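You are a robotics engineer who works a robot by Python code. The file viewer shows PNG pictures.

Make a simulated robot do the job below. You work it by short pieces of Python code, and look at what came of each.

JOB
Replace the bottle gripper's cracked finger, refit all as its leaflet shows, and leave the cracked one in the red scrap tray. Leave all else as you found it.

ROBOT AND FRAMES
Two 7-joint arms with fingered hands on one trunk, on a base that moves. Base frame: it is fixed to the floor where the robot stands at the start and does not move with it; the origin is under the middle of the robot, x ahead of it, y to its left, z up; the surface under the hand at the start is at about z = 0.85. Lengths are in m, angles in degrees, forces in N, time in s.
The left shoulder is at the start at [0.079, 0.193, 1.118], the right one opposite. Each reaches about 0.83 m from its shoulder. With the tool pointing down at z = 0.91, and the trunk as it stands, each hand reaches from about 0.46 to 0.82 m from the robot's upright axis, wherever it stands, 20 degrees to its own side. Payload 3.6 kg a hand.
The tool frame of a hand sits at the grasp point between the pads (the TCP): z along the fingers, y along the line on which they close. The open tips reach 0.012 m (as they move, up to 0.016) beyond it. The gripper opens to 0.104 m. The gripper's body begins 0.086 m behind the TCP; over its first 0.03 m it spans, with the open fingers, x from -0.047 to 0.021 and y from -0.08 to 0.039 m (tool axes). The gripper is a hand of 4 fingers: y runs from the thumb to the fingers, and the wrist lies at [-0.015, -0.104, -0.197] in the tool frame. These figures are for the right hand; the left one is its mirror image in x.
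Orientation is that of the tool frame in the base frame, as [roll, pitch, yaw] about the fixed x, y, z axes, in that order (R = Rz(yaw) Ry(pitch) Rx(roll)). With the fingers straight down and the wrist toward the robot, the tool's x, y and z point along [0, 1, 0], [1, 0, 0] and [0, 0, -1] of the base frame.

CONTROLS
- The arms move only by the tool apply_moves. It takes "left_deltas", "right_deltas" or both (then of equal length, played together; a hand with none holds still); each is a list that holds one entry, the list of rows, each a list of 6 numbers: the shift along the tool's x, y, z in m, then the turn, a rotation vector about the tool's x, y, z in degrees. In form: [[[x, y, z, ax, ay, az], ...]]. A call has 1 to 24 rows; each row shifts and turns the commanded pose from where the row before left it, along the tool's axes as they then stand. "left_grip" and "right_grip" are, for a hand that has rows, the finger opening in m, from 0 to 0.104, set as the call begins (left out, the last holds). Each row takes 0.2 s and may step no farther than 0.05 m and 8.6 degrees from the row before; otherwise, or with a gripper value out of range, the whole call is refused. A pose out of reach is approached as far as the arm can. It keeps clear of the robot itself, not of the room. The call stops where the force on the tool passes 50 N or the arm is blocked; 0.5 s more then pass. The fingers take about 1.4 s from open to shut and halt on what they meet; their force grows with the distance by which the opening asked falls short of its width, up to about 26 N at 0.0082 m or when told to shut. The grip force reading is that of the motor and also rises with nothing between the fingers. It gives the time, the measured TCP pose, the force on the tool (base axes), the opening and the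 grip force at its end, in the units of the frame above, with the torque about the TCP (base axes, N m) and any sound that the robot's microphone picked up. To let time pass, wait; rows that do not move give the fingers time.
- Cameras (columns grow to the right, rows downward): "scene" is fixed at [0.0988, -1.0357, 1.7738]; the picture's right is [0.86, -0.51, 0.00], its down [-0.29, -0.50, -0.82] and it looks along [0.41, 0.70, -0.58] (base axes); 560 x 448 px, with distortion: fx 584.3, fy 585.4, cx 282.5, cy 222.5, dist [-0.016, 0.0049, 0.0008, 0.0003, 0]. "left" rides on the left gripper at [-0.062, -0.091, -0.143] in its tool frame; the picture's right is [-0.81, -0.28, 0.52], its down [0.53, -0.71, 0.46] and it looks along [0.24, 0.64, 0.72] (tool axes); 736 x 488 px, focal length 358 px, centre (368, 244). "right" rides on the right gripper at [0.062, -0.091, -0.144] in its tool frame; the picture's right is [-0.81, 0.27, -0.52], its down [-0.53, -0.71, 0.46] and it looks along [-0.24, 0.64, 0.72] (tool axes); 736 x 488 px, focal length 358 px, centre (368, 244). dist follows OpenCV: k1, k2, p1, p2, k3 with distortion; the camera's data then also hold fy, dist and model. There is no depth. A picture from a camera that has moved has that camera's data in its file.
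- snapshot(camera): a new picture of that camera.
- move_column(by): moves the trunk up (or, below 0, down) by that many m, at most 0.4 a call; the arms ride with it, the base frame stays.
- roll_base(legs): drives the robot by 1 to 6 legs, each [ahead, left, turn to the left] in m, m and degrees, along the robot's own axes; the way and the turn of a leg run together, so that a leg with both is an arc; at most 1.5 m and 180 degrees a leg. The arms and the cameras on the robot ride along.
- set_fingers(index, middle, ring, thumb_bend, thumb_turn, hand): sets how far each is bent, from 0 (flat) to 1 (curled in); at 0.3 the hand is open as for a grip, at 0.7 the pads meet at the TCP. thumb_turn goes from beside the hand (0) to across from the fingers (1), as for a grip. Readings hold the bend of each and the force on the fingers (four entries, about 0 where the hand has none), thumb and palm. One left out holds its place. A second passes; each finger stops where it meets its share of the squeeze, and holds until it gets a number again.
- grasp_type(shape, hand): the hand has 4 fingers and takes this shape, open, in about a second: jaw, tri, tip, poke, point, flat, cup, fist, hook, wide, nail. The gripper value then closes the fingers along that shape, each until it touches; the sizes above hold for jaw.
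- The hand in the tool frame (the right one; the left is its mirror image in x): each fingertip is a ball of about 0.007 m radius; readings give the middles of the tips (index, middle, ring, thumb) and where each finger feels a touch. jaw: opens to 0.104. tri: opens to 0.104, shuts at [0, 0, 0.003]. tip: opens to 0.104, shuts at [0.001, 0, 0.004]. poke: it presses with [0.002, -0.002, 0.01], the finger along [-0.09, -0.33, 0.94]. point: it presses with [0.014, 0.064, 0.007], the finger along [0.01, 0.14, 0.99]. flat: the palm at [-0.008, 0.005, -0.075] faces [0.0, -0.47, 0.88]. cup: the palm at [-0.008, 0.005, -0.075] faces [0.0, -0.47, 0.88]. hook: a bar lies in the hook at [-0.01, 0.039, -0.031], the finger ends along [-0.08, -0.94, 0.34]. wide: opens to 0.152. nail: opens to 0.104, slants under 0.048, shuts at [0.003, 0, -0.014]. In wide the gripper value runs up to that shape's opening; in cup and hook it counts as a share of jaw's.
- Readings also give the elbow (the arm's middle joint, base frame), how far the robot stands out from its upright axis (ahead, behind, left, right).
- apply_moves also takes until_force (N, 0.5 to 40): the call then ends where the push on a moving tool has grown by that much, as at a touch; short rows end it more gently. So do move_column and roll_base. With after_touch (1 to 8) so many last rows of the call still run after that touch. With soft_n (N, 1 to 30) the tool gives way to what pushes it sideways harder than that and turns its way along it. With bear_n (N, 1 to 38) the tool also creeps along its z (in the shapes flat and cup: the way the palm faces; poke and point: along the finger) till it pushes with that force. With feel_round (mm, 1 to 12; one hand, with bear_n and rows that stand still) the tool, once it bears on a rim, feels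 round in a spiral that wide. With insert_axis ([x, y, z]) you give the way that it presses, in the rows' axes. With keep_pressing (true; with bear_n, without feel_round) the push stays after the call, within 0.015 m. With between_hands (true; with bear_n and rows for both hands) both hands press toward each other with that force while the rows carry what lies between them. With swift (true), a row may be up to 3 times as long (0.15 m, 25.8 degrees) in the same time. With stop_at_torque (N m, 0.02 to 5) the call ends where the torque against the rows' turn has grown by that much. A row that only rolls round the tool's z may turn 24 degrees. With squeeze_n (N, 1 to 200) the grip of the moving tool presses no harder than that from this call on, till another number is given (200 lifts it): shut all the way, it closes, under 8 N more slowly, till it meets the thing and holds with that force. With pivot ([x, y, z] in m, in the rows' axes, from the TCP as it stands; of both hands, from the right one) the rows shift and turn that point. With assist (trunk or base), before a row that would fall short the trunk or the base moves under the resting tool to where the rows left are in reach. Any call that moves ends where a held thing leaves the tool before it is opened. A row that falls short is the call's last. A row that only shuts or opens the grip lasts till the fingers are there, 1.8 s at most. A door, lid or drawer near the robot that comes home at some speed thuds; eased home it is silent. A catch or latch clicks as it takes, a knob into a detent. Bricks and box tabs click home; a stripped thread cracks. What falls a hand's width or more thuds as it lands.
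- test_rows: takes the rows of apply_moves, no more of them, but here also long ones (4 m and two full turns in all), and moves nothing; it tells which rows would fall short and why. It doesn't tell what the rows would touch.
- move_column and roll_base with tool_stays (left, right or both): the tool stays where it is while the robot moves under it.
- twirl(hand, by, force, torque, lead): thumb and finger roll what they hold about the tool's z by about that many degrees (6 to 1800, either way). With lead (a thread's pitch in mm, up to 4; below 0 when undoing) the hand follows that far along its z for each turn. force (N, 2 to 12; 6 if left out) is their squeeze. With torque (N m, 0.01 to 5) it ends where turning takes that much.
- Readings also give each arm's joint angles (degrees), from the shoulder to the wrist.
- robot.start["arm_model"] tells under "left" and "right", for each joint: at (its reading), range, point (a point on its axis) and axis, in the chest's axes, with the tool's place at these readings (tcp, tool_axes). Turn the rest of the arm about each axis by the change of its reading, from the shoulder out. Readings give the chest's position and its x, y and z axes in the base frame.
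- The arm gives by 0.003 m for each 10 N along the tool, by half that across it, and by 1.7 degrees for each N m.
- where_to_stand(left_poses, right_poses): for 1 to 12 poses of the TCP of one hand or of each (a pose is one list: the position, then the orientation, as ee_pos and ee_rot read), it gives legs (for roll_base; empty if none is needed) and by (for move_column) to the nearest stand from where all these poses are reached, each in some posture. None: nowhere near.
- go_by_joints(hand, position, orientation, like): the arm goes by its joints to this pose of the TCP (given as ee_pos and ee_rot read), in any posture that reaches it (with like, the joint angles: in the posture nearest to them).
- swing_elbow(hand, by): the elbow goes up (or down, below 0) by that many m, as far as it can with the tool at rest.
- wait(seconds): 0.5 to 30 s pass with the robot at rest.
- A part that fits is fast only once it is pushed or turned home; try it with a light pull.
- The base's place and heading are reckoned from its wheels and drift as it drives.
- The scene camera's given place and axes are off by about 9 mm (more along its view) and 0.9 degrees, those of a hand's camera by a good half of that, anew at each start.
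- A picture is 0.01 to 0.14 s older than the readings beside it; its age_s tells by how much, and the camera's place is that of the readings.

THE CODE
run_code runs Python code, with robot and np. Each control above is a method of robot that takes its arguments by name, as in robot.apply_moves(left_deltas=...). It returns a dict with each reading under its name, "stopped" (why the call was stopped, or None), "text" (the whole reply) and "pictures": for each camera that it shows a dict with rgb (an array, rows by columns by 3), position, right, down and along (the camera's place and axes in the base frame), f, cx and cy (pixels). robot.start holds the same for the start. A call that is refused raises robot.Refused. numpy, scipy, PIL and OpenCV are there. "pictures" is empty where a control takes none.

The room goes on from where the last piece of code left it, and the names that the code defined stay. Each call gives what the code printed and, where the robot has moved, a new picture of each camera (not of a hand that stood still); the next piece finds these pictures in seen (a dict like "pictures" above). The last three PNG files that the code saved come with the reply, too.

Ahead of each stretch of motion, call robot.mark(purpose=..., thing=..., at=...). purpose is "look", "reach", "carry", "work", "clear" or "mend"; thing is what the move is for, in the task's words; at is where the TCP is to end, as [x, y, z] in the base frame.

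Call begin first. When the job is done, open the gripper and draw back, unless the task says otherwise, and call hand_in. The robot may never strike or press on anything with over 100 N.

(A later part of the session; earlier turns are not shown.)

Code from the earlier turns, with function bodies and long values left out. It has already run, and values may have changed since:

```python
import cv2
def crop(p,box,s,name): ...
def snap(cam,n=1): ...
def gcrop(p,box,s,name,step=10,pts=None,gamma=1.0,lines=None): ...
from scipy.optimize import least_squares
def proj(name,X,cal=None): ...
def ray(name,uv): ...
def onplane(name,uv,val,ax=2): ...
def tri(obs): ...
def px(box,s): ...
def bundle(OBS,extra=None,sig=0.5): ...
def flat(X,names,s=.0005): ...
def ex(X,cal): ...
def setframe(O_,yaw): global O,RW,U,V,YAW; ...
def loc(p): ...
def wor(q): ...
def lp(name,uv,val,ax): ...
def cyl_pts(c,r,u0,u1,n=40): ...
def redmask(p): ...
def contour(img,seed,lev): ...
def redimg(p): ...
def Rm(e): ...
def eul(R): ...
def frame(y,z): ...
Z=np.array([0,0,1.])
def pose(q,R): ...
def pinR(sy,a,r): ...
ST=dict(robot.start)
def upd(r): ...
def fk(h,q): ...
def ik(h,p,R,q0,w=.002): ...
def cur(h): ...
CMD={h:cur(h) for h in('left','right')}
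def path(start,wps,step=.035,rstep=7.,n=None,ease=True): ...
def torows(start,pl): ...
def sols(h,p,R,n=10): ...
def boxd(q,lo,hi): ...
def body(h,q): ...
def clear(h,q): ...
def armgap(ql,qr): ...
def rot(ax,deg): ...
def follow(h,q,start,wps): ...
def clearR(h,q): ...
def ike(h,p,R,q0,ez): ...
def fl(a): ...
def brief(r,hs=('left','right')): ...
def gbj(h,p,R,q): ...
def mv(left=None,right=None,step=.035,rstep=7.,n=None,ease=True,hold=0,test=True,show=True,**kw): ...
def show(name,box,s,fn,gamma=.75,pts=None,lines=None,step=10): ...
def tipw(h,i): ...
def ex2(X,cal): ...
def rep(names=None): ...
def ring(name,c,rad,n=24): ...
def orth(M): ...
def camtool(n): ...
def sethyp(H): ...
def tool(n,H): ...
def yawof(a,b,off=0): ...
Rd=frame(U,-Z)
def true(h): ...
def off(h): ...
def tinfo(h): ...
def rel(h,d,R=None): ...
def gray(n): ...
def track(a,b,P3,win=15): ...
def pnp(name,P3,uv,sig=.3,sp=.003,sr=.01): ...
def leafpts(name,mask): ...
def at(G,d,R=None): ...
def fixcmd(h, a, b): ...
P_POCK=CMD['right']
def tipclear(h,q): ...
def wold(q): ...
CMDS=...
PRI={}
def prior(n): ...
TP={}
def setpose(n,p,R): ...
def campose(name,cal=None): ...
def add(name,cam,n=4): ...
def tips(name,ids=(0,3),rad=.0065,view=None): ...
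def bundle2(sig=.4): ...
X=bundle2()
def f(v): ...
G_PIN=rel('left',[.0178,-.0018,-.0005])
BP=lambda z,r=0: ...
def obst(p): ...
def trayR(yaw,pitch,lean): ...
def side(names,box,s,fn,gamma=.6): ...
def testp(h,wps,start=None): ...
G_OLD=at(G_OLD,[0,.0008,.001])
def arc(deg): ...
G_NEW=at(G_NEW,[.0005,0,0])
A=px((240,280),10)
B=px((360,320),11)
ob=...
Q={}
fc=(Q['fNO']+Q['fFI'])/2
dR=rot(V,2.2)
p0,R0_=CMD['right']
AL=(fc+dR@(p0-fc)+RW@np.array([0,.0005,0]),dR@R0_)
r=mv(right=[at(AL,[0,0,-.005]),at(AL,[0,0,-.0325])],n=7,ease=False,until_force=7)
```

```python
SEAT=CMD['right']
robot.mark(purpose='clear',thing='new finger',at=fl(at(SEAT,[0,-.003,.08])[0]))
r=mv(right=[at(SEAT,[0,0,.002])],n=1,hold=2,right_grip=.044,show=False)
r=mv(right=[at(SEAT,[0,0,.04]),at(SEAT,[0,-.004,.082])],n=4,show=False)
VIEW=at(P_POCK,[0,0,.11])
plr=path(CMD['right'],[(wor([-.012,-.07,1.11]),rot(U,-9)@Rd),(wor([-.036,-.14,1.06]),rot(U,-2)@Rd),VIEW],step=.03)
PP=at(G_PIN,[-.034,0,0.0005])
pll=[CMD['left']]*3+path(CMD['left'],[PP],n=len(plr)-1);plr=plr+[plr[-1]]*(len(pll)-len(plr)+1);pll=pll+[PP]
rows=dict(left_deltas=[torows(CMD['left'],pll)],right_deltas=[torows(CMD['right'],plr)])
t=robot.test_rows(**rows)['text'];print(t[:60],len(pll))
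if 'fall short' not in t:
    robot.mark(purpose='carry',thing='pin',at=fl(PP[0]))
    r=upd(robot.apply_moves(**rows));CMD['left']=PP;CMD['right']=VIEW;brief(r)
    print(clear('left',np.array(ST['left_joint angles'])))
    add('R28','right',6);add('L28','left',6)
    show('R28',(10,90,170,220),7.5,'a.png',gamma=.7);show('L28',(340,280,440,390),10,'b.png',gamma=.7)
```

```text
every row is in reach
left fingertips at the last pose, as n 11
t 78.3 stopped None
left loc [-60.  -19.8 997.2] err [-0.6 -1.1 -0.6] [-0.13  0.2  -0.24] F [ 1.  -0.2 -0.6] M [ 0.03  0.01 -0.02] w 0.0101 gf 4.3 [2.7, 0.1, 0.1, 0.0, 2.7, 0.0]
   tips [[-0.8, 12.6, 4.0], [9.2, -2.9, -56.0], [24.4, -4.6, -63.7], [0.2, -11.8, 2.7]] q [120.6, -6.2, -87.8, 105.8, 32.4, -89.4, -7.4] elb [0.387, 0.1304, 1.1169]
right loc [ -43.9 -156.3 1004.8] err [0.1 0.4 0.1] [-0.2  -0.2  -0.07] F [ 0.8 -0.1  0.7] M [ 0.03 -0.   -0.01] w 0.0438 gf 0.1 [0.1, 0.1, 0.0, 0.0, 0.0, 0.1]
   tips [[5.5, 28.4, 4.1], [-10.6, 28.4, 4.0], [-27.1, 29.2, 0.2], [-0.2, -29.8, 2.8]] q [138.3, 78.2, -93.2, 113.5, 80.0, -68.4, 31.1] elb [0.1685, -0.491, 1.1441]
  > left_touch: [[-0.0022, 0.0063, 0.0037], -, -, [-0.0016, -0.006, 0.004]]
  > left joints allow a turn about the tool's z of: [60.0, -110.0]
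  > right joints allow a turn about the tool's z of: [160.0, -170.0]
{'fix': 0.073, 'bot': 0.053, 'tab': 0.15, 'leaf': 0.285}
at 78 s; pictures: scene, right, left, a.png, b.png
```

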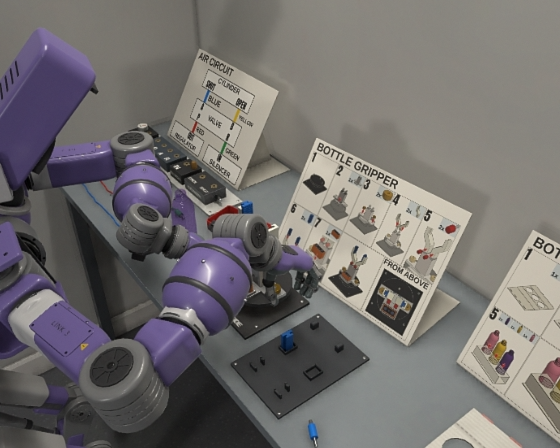

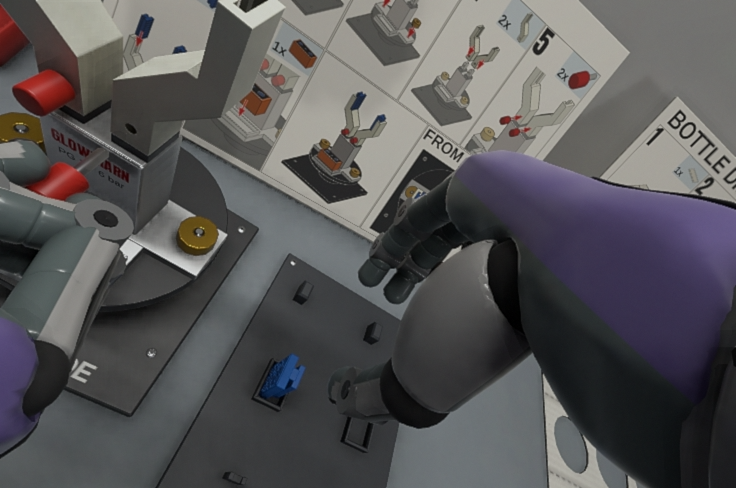

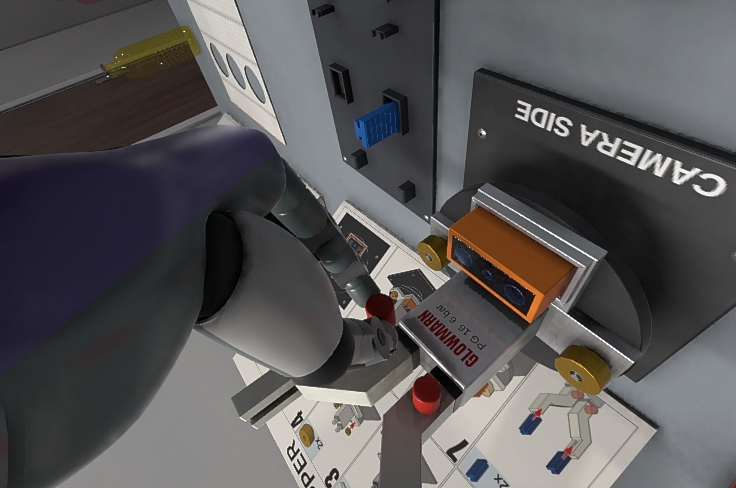

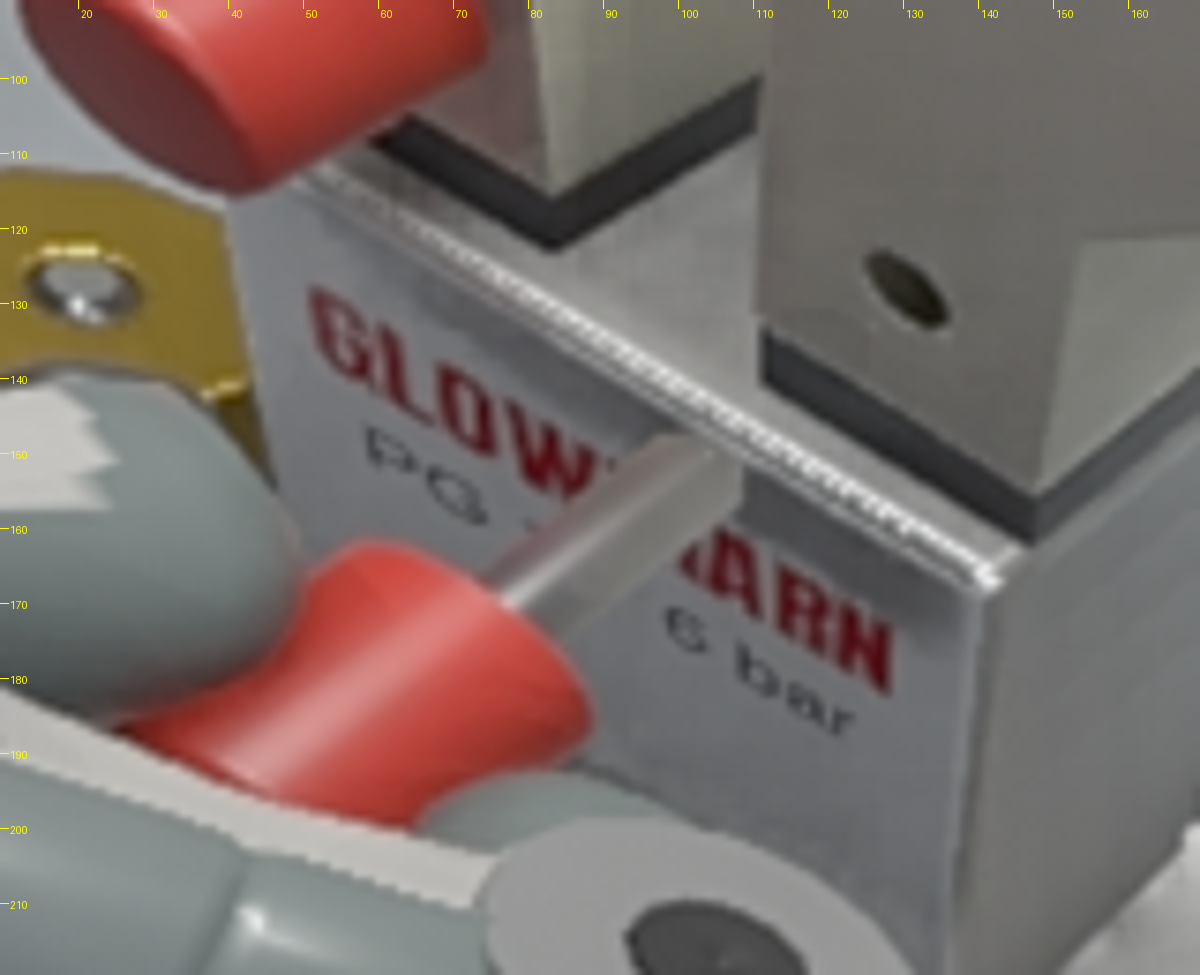

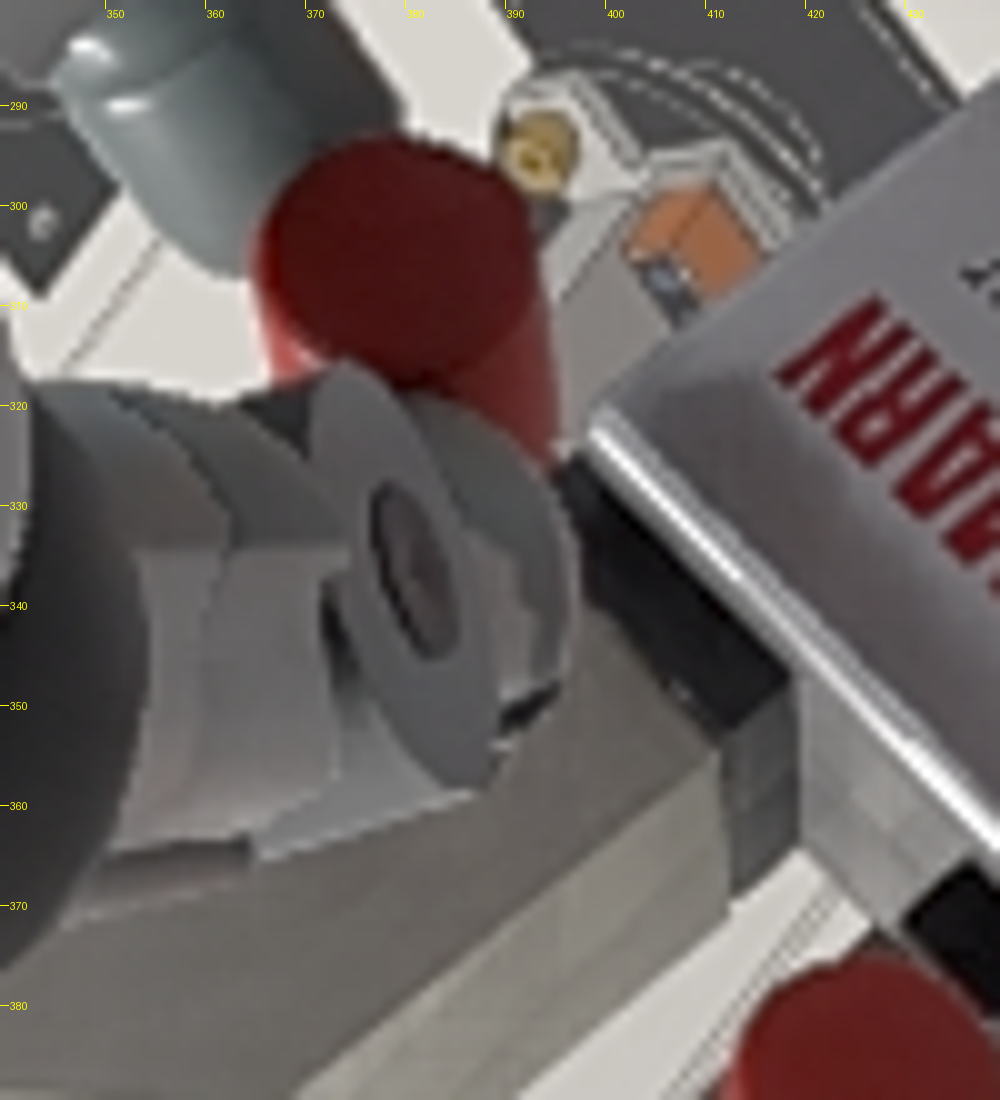

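```python
r=mv(left=[CMD['left']],n=1,hold=2,left_grip=0.0,squeeze_n=13)
add('R29','right',8);add('L29','left',6)
show('R29',(15,110,155,215),9,'a.png',gamma=.8);side(['L11','L29'],(345,275,420,375),9,'b.png')
```

```text
t 78.9 stopped None
left loc [-60.  -19.8 997.4] err [-0.6 -1.1 -0.4] [-0.04  0.13 -0.27] F [-0.2  0.3  0.6] M [ 0.01 -0.01  0.  ] w 0.0114 gf 5.6 [4.4, 0.0, 0.0, 0.0, 4.6, 0.0]
   tips [[-1.2, 11.5, 3.5], [8.9, -2.2, -56.9], [24.9, -3.8, -63.8], [0.2, -11.8, 2.7]] q [120.6, -6.2, -87.8, 105.9, 32.4, -89.4, -7.4] elb [0.387, 0.1304, 1.1169]
  > left_touch: [[-0.0026, 0.0061, 0.004], -, -, [-0.0015, -0.0071, 0.0026]]
  > left joints allow a turn about the tool's z of: [60.0, -110.0]
at 79 s; pictures: scene, a.png, b.png
```

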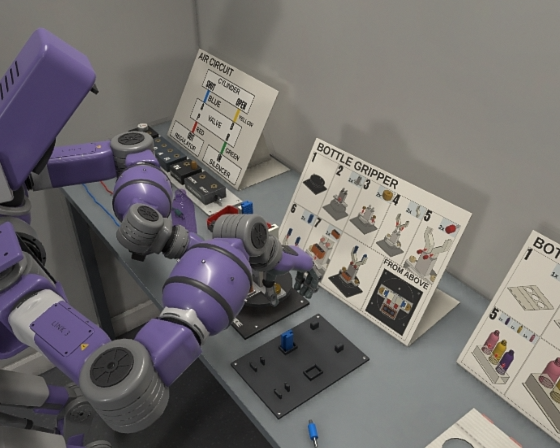

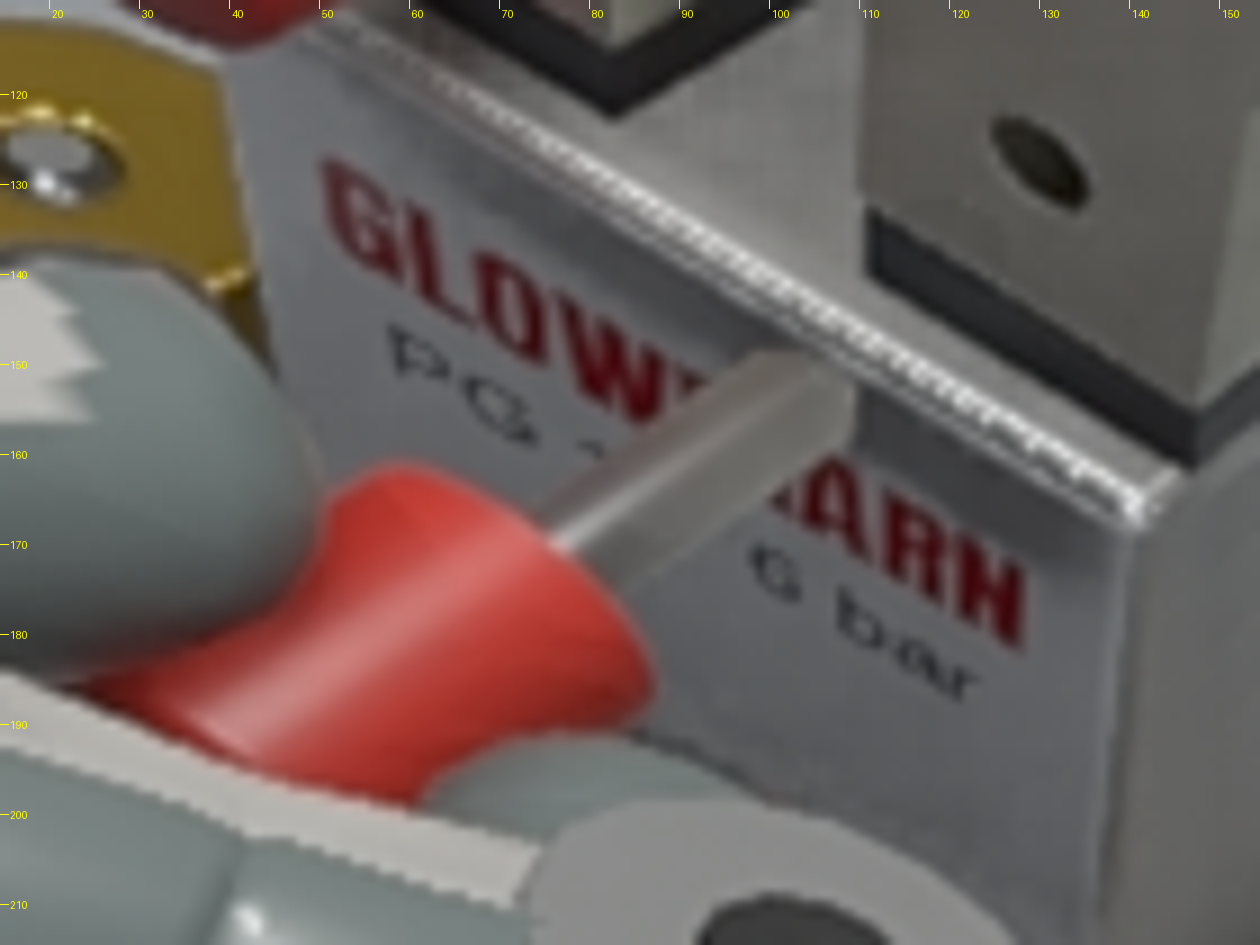

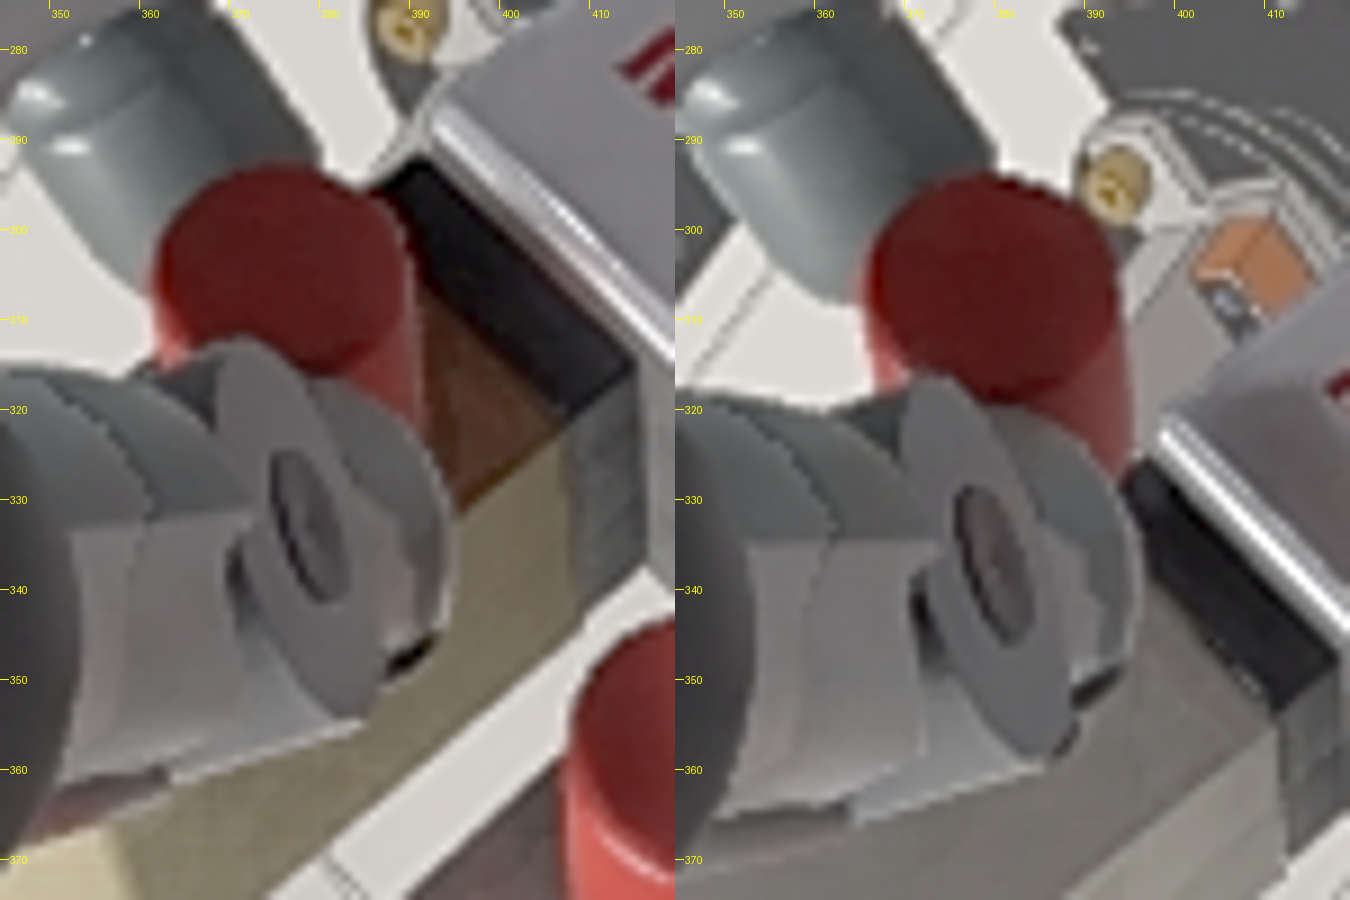

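```python
def pnp2(name,P3,uv,sig=.3):
    p0,R0_=PRI[name]
    def f(v):
        setpose(name,p0+v[:3],cv2.Rodrigues(v[3:].copy())[0]@R0_);return np.r_[((proj(name,P3)-uv)/sig).ravel(),v[:3]/.001,v[3:]/.003]
    so=least_squares(f,np.zeros(6),x_scale=.001,loss='cauchy');f(so.x)
    print(name,'vs cmd',((TP[name][0]-CMDS[name][0])@RW*1000).round(2),'med res',np.median(np.abs(so.fun[:-6])).round(2)*sig)
def planepts(name,poly,val,ax,n=10):
    m=np.zeros((488,736),np.uint8);cv2.fillPoly(m,[np.array(poly)],255)
    c=cv2.goodFeaturesToTrack(gray(name),n,.05,8,mask=m).reshape(-1,2);return [wor(lp(name,uv,val,ax)) for uv in c]
def mk(poly): m=np.zeros((488,736),np.uint8);cv2.fillPoly(m,[np.array(poly)],255);return m
PL=np.array([X[k] for k in('nutR','nutL','flNL','flNR','camNL','camNR','camFL','camFR','bNR','jawLNI','postNLb')]+planepts('L10',[[410,290],[440,280],[485,325],[470,350]],-.0153,0,8)+planepts('L10',[[515,65],[680,110],[675,150],[510,95]],.8576,2,8)+leafpts('L10',mk([[510,410],[545,375],[605,375],[600,440],[560,470]]))[:8])
for n in ('L11','L12','L29'): pnp2(n,PL,track('L10',n,PL,win=10))
PR=np.array([X[k] for k in('nutR','nutL','flNR','flFR','bFR','bNR','bcFR','matFL','matcFL','jawLNI','LfKnee','postNLb')]+leafpts('R9',mk([[290,10],[560,10],[560,90],[420,170],[280,170]]))[:20])
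for n in ('R12','R29'): pnp2(n,PR,track('R9',n,PR,win=10))
r29=px((15,110),9);l11=px((345,275),9);l29=lambda x,y:l11(x-675,y)
r12=px((0,60),6);l12=px((330,250),8)
print('old hole',loc(tri({'R12':r12(788,396),'L12':l12(437,853)}))*1000)
print('new hole on u=-12.8',lp('R29',r29(1040,163),-.0128,0)*1000,'old',lp('R12',r12(788,396),-.0128,0)*1000)
def sil_res(name,c,d,r,uv):
    o,w=ray(name,uv);n=np.cross(w,d);n/=np.linalg.norm(n);return abs((o-c)@n)-r
def rim_res(name,c,d,r,uv):
    o,w=ray(name,uv);t=((c-o)@d)/(w@d);return (np.linalg.norm(o+t*w-c)-r)*abs(w@d)**.5
def fitpin(obs,x0,fixed=None,u0=-.0475):
    def f(v):
        c=wor([v[0],v[1],v[2]]);d=RW@np.array([1,v[3],v[4]]);d/=np.linalg.norm(d);r=[]
        for kind,n,pts in obs:
            for uv in pts:
                if kind=='knob': r.append(sil_res(n,c,d,v[5],uv))
                if kind=='shaft': r.append(sil_res(n,c,d,v[6],uv))
                if kind=='base': r.append(rim_res(n,c,d,v[5],uv))
                if kind=='end': r.append(rim_res(n,c-d*v[7],d,v[5],uv))
        return np.r_[np.array(r)/.0002,(v[5]-.0065)/.0002,(v[7]-.0148)/.0005,(v[6]-.002)/.0003,v[3]/.1,v[4]/.1]
    so=least_squares(f,x0,x_scale=.001);J=so.jac;C=np.linalg.inv(J.T@J);return so.x,so.fun.round(1),C
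obs=[('shaft','R29',[r29(535,508),r29(645,429),r29(755,350),r29(622,590),r29(737,515),r29(853,440)]),
('base','R29',[r29(400,461),r29(470,478),r29(540,528),r29(600,585),r29(645,650),r29(655,690)]),('knob','R29',[r29(340,490),r29(615,732)]),
('knob','L29',[l29(862,290),l29(868,340),l29(875,385),l29(1120,275),l29(1127,365),l29(1134,445)]),('end','L29',[l29(995,172),l29(925,190),l29(1070,195),l29(1108,240),l29(1005,402),l29(1075,370),l29(890,330)])]
v,res,C=fitpin(obs,[-.0475,-.016,.996,0,0,.0065,.002,.0148]);print((v*1000).round(2),res)
for uu in (-.030,-.0128): print('axis at',uu,(v[1]+v[3]*(uu-v[0]))*1000,(v[2]+v[4]*(uu-v[0]))*1000)
print('sd',np.sqrt(np.diag(C))*1000)
tipp=lp('R29',r29(838,372),v[1]+v[3]*.018,1);print('tip',tipp*1000)
```

```text
L11 vs cmd [0.29 1.07 0.88] med res 0.10200000000000001
L12 vs cmd [ 0.74  0.25 -0.11] med res 0.105
L29 vs cmd [-0.33 -0.97 -0.32] med res 0.06
R12 vs cmd [-0.82 -0.78 -0.12] med res 0.036
R29 vs cmd [ 0.01  0.   -0.05] med res 0.045
old hole [-13.0444 -16.6862 995.6964]
new hole on u=-12.8 [-12.8    -16.4707 995.2965] old [-12.8    -16.6069 995.1544]
[-47.54 -17.48 993.32 -37.69  25.9    6.58   2.42  15.66] [-0.9  0.   1.  -0.7  0.2  1.3  0.5  1.6  0.2 -0.5 -0.8 -0.4  0.9  0.4  0.2  0.9  1.2 -0.4  0.2  1.   0.2  0.4 -0.3 -0.8  0.3 -0.7 -3.8  0.4  1.7  1.4 -0.4
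  0.3]
axis at -0.03 -18.144971705434415 993.7739838557028
axis at -0.0128 -18.793324582505335 994.2194513414828
sd [ 0.0907  0.0871  0.1308  7.6509 10.6194  0.0533  0.0788  0.2982]
tip [-29.0115 -18.1622 993.733 ]
at 79 s; pictures: none, as the robot has not moved
```

```python
tipw_=wor([-.029,-.01816,.99375])
dR=rot(Z,2.0)@rot(V,1.2)
p0,R0_=CMD['left']
PA=(tipw_+dR@(p0-tipw_)+RW@np.array([.0132,.0016,.0016]),dR@R0_)
robot.mark(purpose='work',thing='pin',at=fl(at(PA,[.021,0,0])[0]))
r=mv(left=[PA],n=3,hold=2)
add('R30','right',8);add('L30','left',6)
pnp2('L30',PL,track('L10','L30',PL,win=10));pnp2('R30',PR,track('R9','R30',PR,win=10))
HOLE=wor([-.0128,-.01655,.9954])
show('R30',(45,95,165,200),10,'a.png',gamma=.8,pts=[HOLE+U*d for d in np.arange(-.03,.001,.003)]);side(['L29','L30'],(345,275,420,375),9,'b.png')
```

```text
t 80.0 stopped None
left loc [-45.4 -19.4 999.5] err [ 0.7 -1.3 -0.5] [ 0.01 -0.22 -0.32] F [-0.1  0.1  1. ] M [-0.01  0.01 -0.01] w 0.0114 gf 5.4 [4.3, 0.1, 0.0, 0.0, 4.7, 0.0]
   tips [[-1.2, 11.5, 3.5], [8.8, -2.1, -58.2], [25.0, -3.8, -64.8], [1.0, -11.8, 3.2]] q [120.6, -6.2, -86.9, 102.9, 33.4, -88.9, -8.3] elb [0.387, 0.1304, 1.1169]
  > left_touch: [[-0.0035, 0.0062, 0.0038], -, -, [-0.0011, -0.0069, 0.0028]]
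  > left joints allow a turn about the tool's z of: [50.0, -110.0]
L30 vs cmd [-0.18 -1.09 -0.22] med res 0.072
R30 vs cmd [ 0.02 -0.01 -0.09] med res 0.045
at 80 s; pictures: scene, left, a.png, b.png
```

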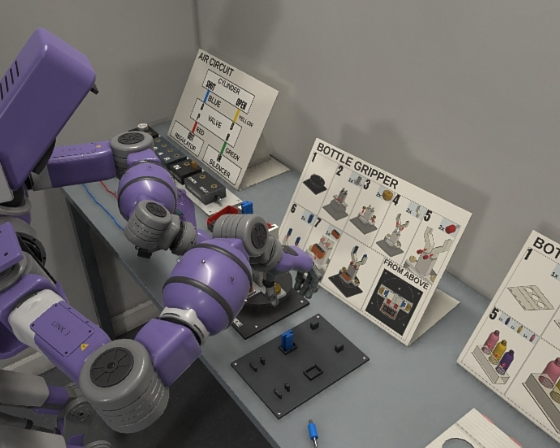

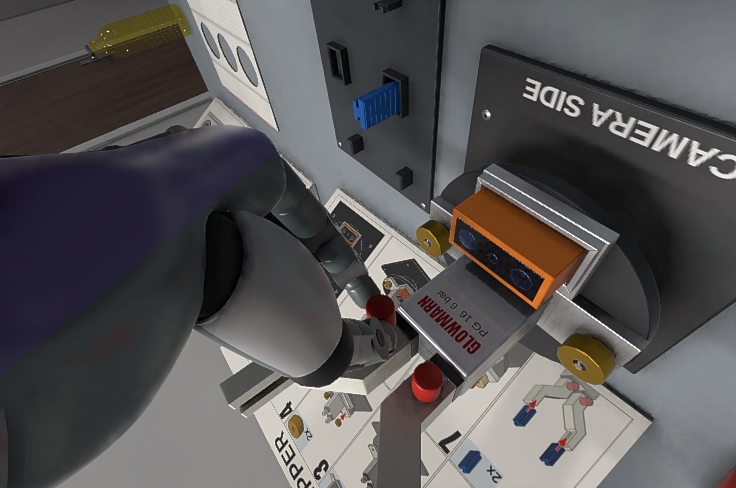

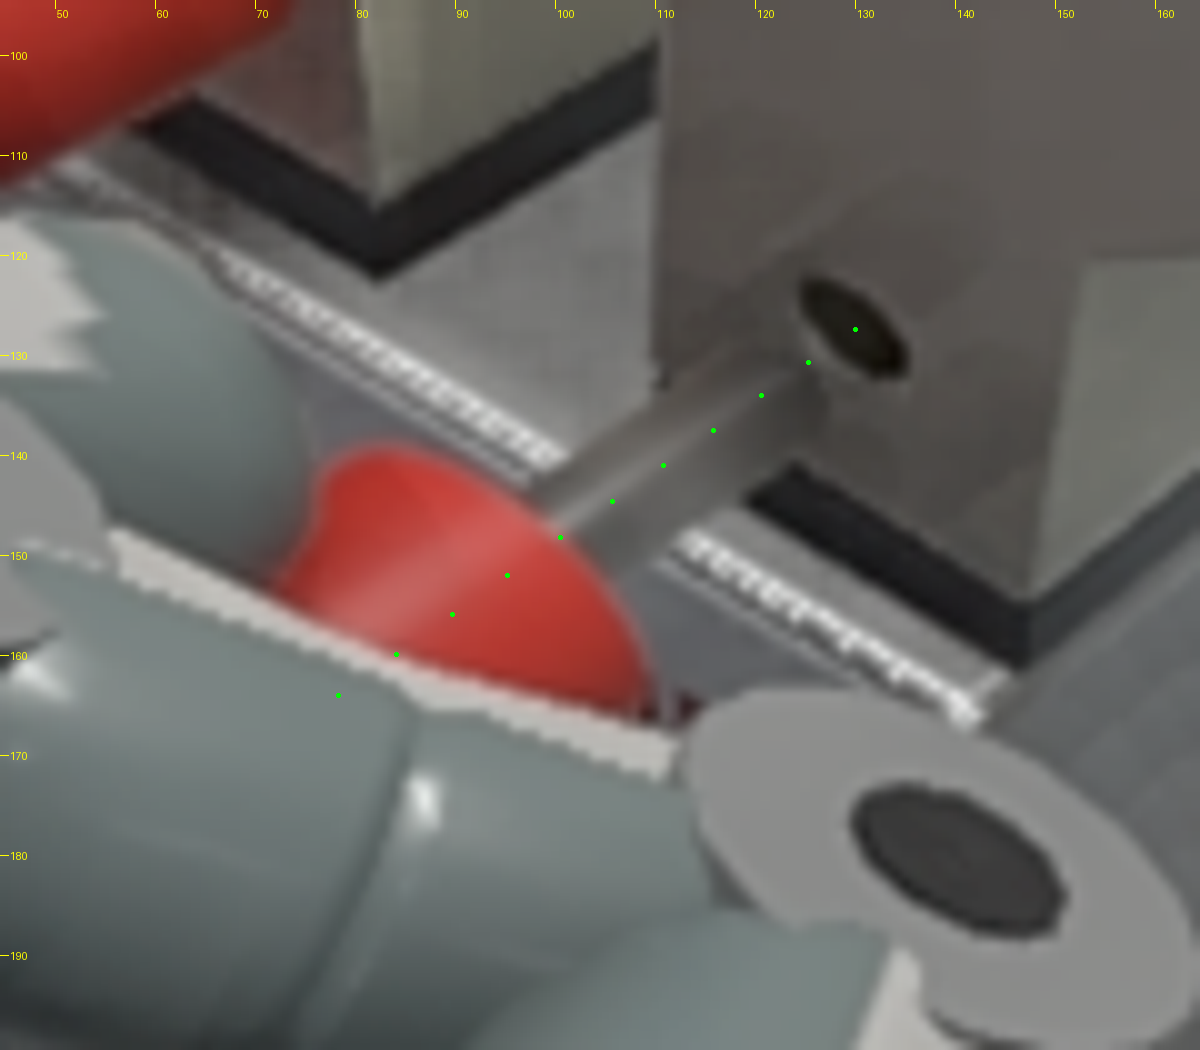

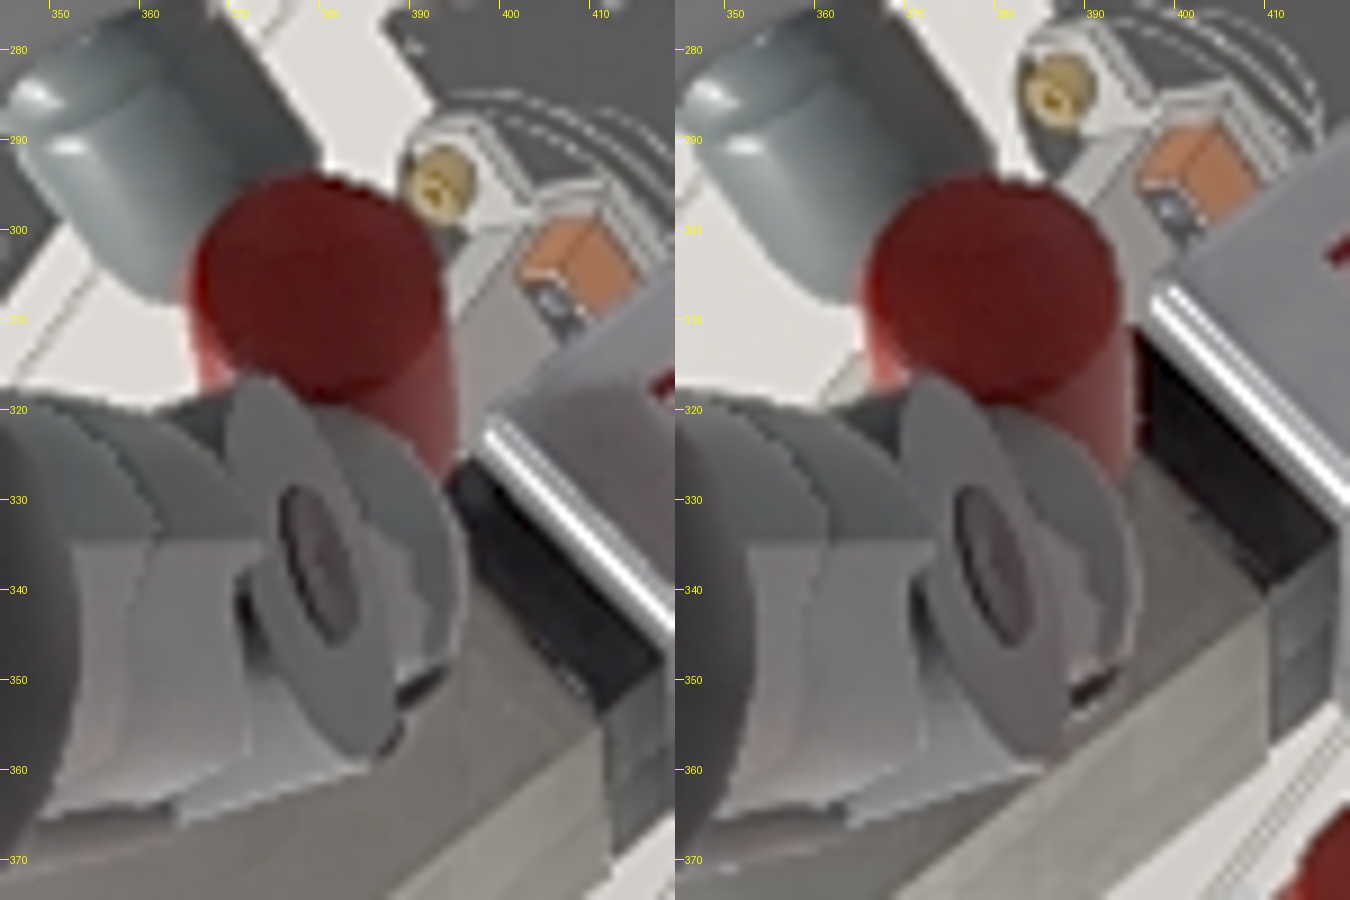

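```python
r=mv(left=[at(PA,[.0225,.0001,0])],n=7,ease=False,until_force=4.5)
if r['stopped']: fixcmd('left',PA,CMD['left'])
print('in',(CMD['left'][0]-PA[0])@U,(cur('left')[0]-PA[0])@U)
add('R31','right',6);add('L31','left',6)
show('R31',(60,70,180,175),10,'a.png',gamma=.8);side(['L11','L31'],(345,275,445,395),7.5,'b.png')
```

```text
t 81.9 stopped None
left loc [-25.4 -19.3 999.7] err [-1.8 -1.3 -0.3] [ 0.05 -0.25 -0.34] F [-1.9 -0.4  0.3] M [-0.01  0.    0.04] w 0.0098 gf 6.8 [4.5, 0.1, 0.0, 0.1, 5.1, 0.0]
   tips [[-0.3, 11.3, 4.3], [8.8, -2.1, -58.2], [25.0, -3.8, -64.8], [-0.3, -12.4, 3.5]] q [120.4, -4.9, -86.6, 100.0, 33.5, -85.5, -11.0] elb [0.3865, 0.1394, 1.1119]
  > left_touch: [[-0.0021, 0.0056, 0.0052], -, -, [-0.0011, -0.0071, 0.0037]]
  > left joints allow a turn about the tool's z of: [50.0, -110.0]
in 0.022500000000000044 0.020693247179562852
at 82 s; pictures: scene, left, a.png, b.png
```

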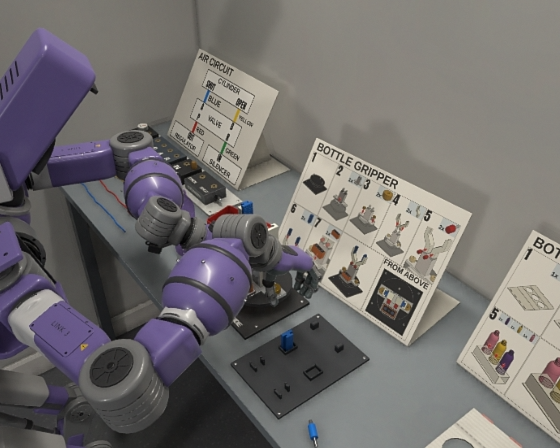

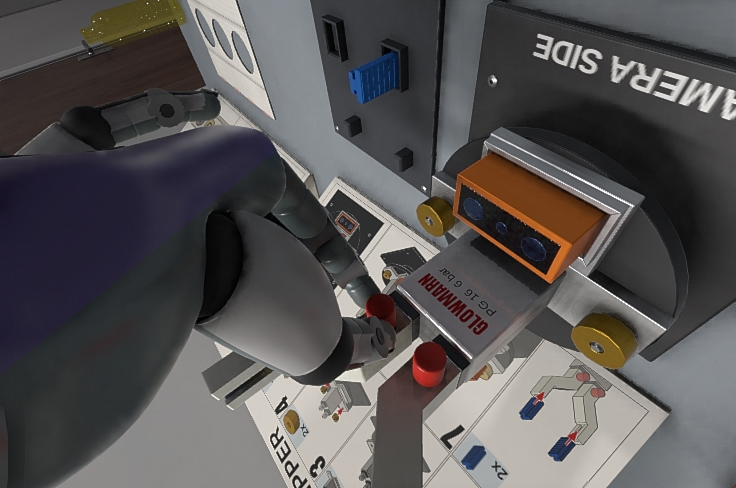

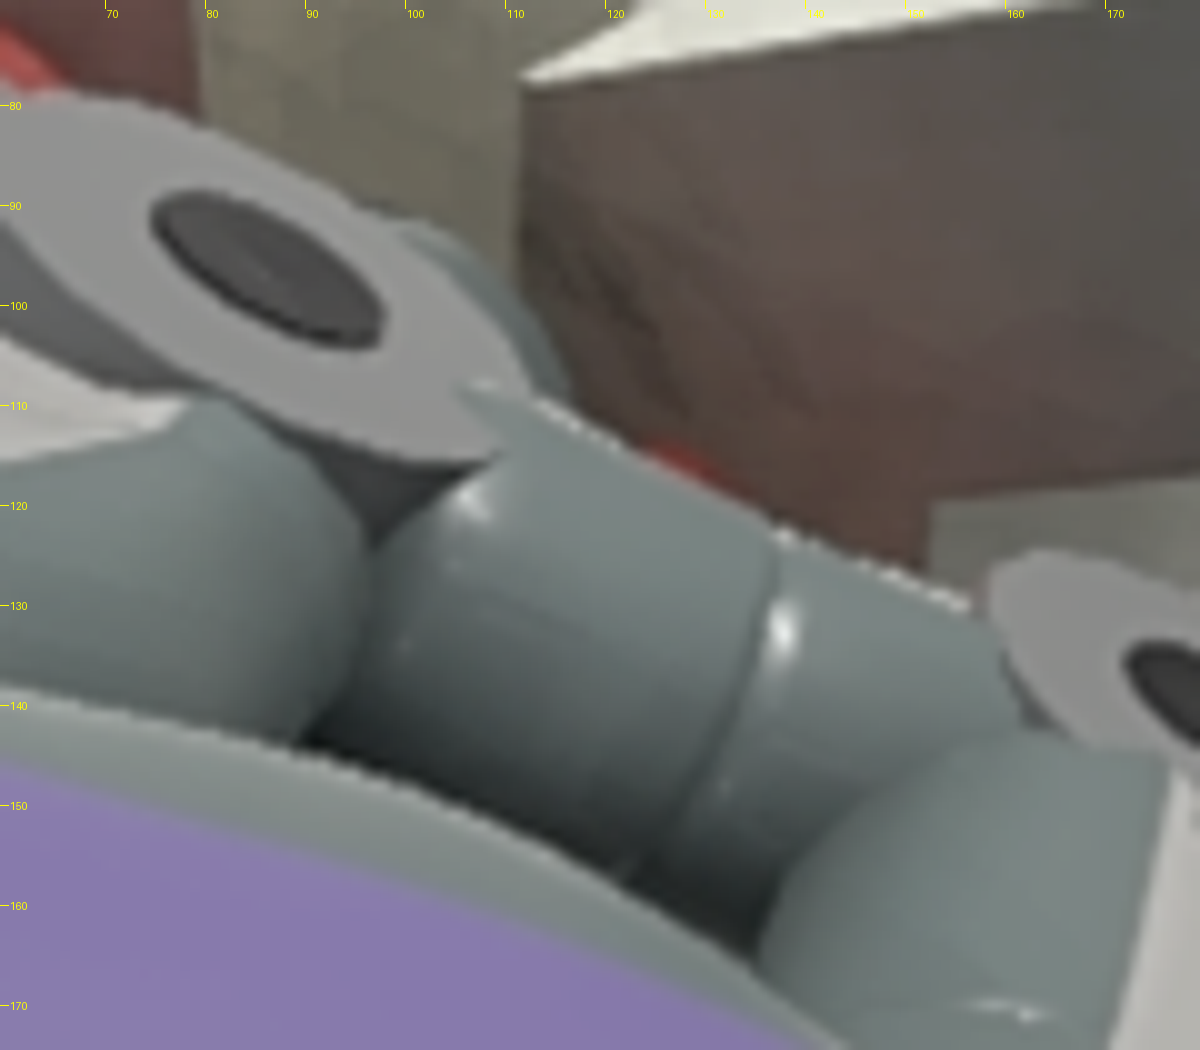

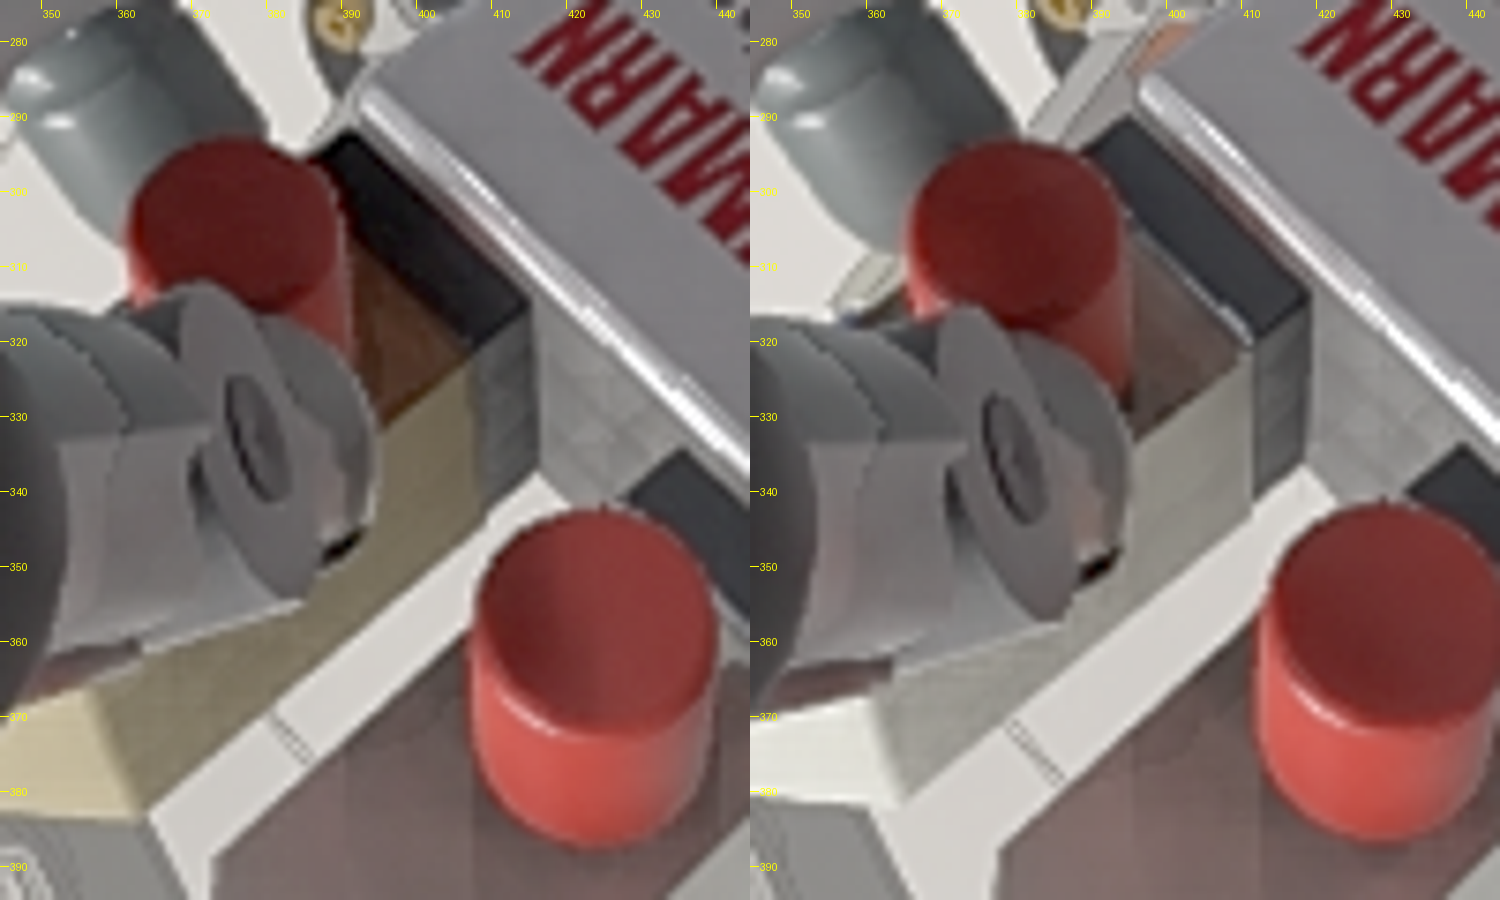

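```python
a=CMD['left']
r=mv(left=[at(a,[.003,0,0])],n=3,hold=2,ease=False,until_force=7)
if r['stopped']: fixcmd('left',a,CMD['left'])
add('L32','left',4);add('R32','right',4)
b=CMD['left']
r=mv(left=[at(PA,[.0188,0,0])],n=4,hold=3,ease=False)
add('L33','left',4);add('R33','right',4)
side(['L31','L32','L33'],(355,280,435,375),6.5,'b.png');side(['R31','R32','R33'],(95,70,175,150),6.5,'a.png')
```

```text
t 83.2 stopped None
left loc [ -22.2  -18.  1001.1] err [-1.6  0.   1.1] [-0.13 -0.12 -0.07] F [-4.6  0.4  2.5] M [-0.03  0.    0.04] w 0.0095 gf 13.1 [11.0, 0.0, 0.1, 0.0, 12.4, 0.0]
   tips [[-1.8, 9.8, 3.7], [8.8, -2.1, -58.2], [25.0, -3.8, -64.8], [-0.9, -11.3, 2.7]] q [120.4, -4.8, -86.5, 99.7, 33.5, -85.3, -11.2] elb [0.3865, 0.1394, 1.1119]
  > left_touch: [[-0.0035, 0.0062, 0.004], -, -, [-0.0012, -0.0086, 0.005]]
  > left joints allow a turn about the tool's z of: [50.0, -110.0]
t 84.6 stopped None
left loc [-27.2 -17.4 999.6] err [ 0.1  0.7 -0.4] [ 0.07 -0.13 -0.22] F [ 0.4 -0.7 -0.4] M [ 0.    0.02 -0.02] w 0.0091 gf 5.9 [4.4, 0.0, 0.1, 0.0, 4.5, 0.0]
   tips [[-0.8, 10.9, 3.8], [8.2, -1.0, -58.8], [25.0, -3.8, -64.8], [0.2, -11.1, 3.0]] q [120.4, -4.9, -86.5, 100.5, 33.5, -86.1, -10.8] elb [0.3865, 0.1394, 1.1119]
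  > left_touch: [[-0.0032, 0.0059, 0.0052], -, -, [-0.0012, -0.0061, 0.004]]
  > left joints allow a turn about the tool's z of: [50.0, -110.0]
at 85 s; pictures: scene, b.png, a.png
```

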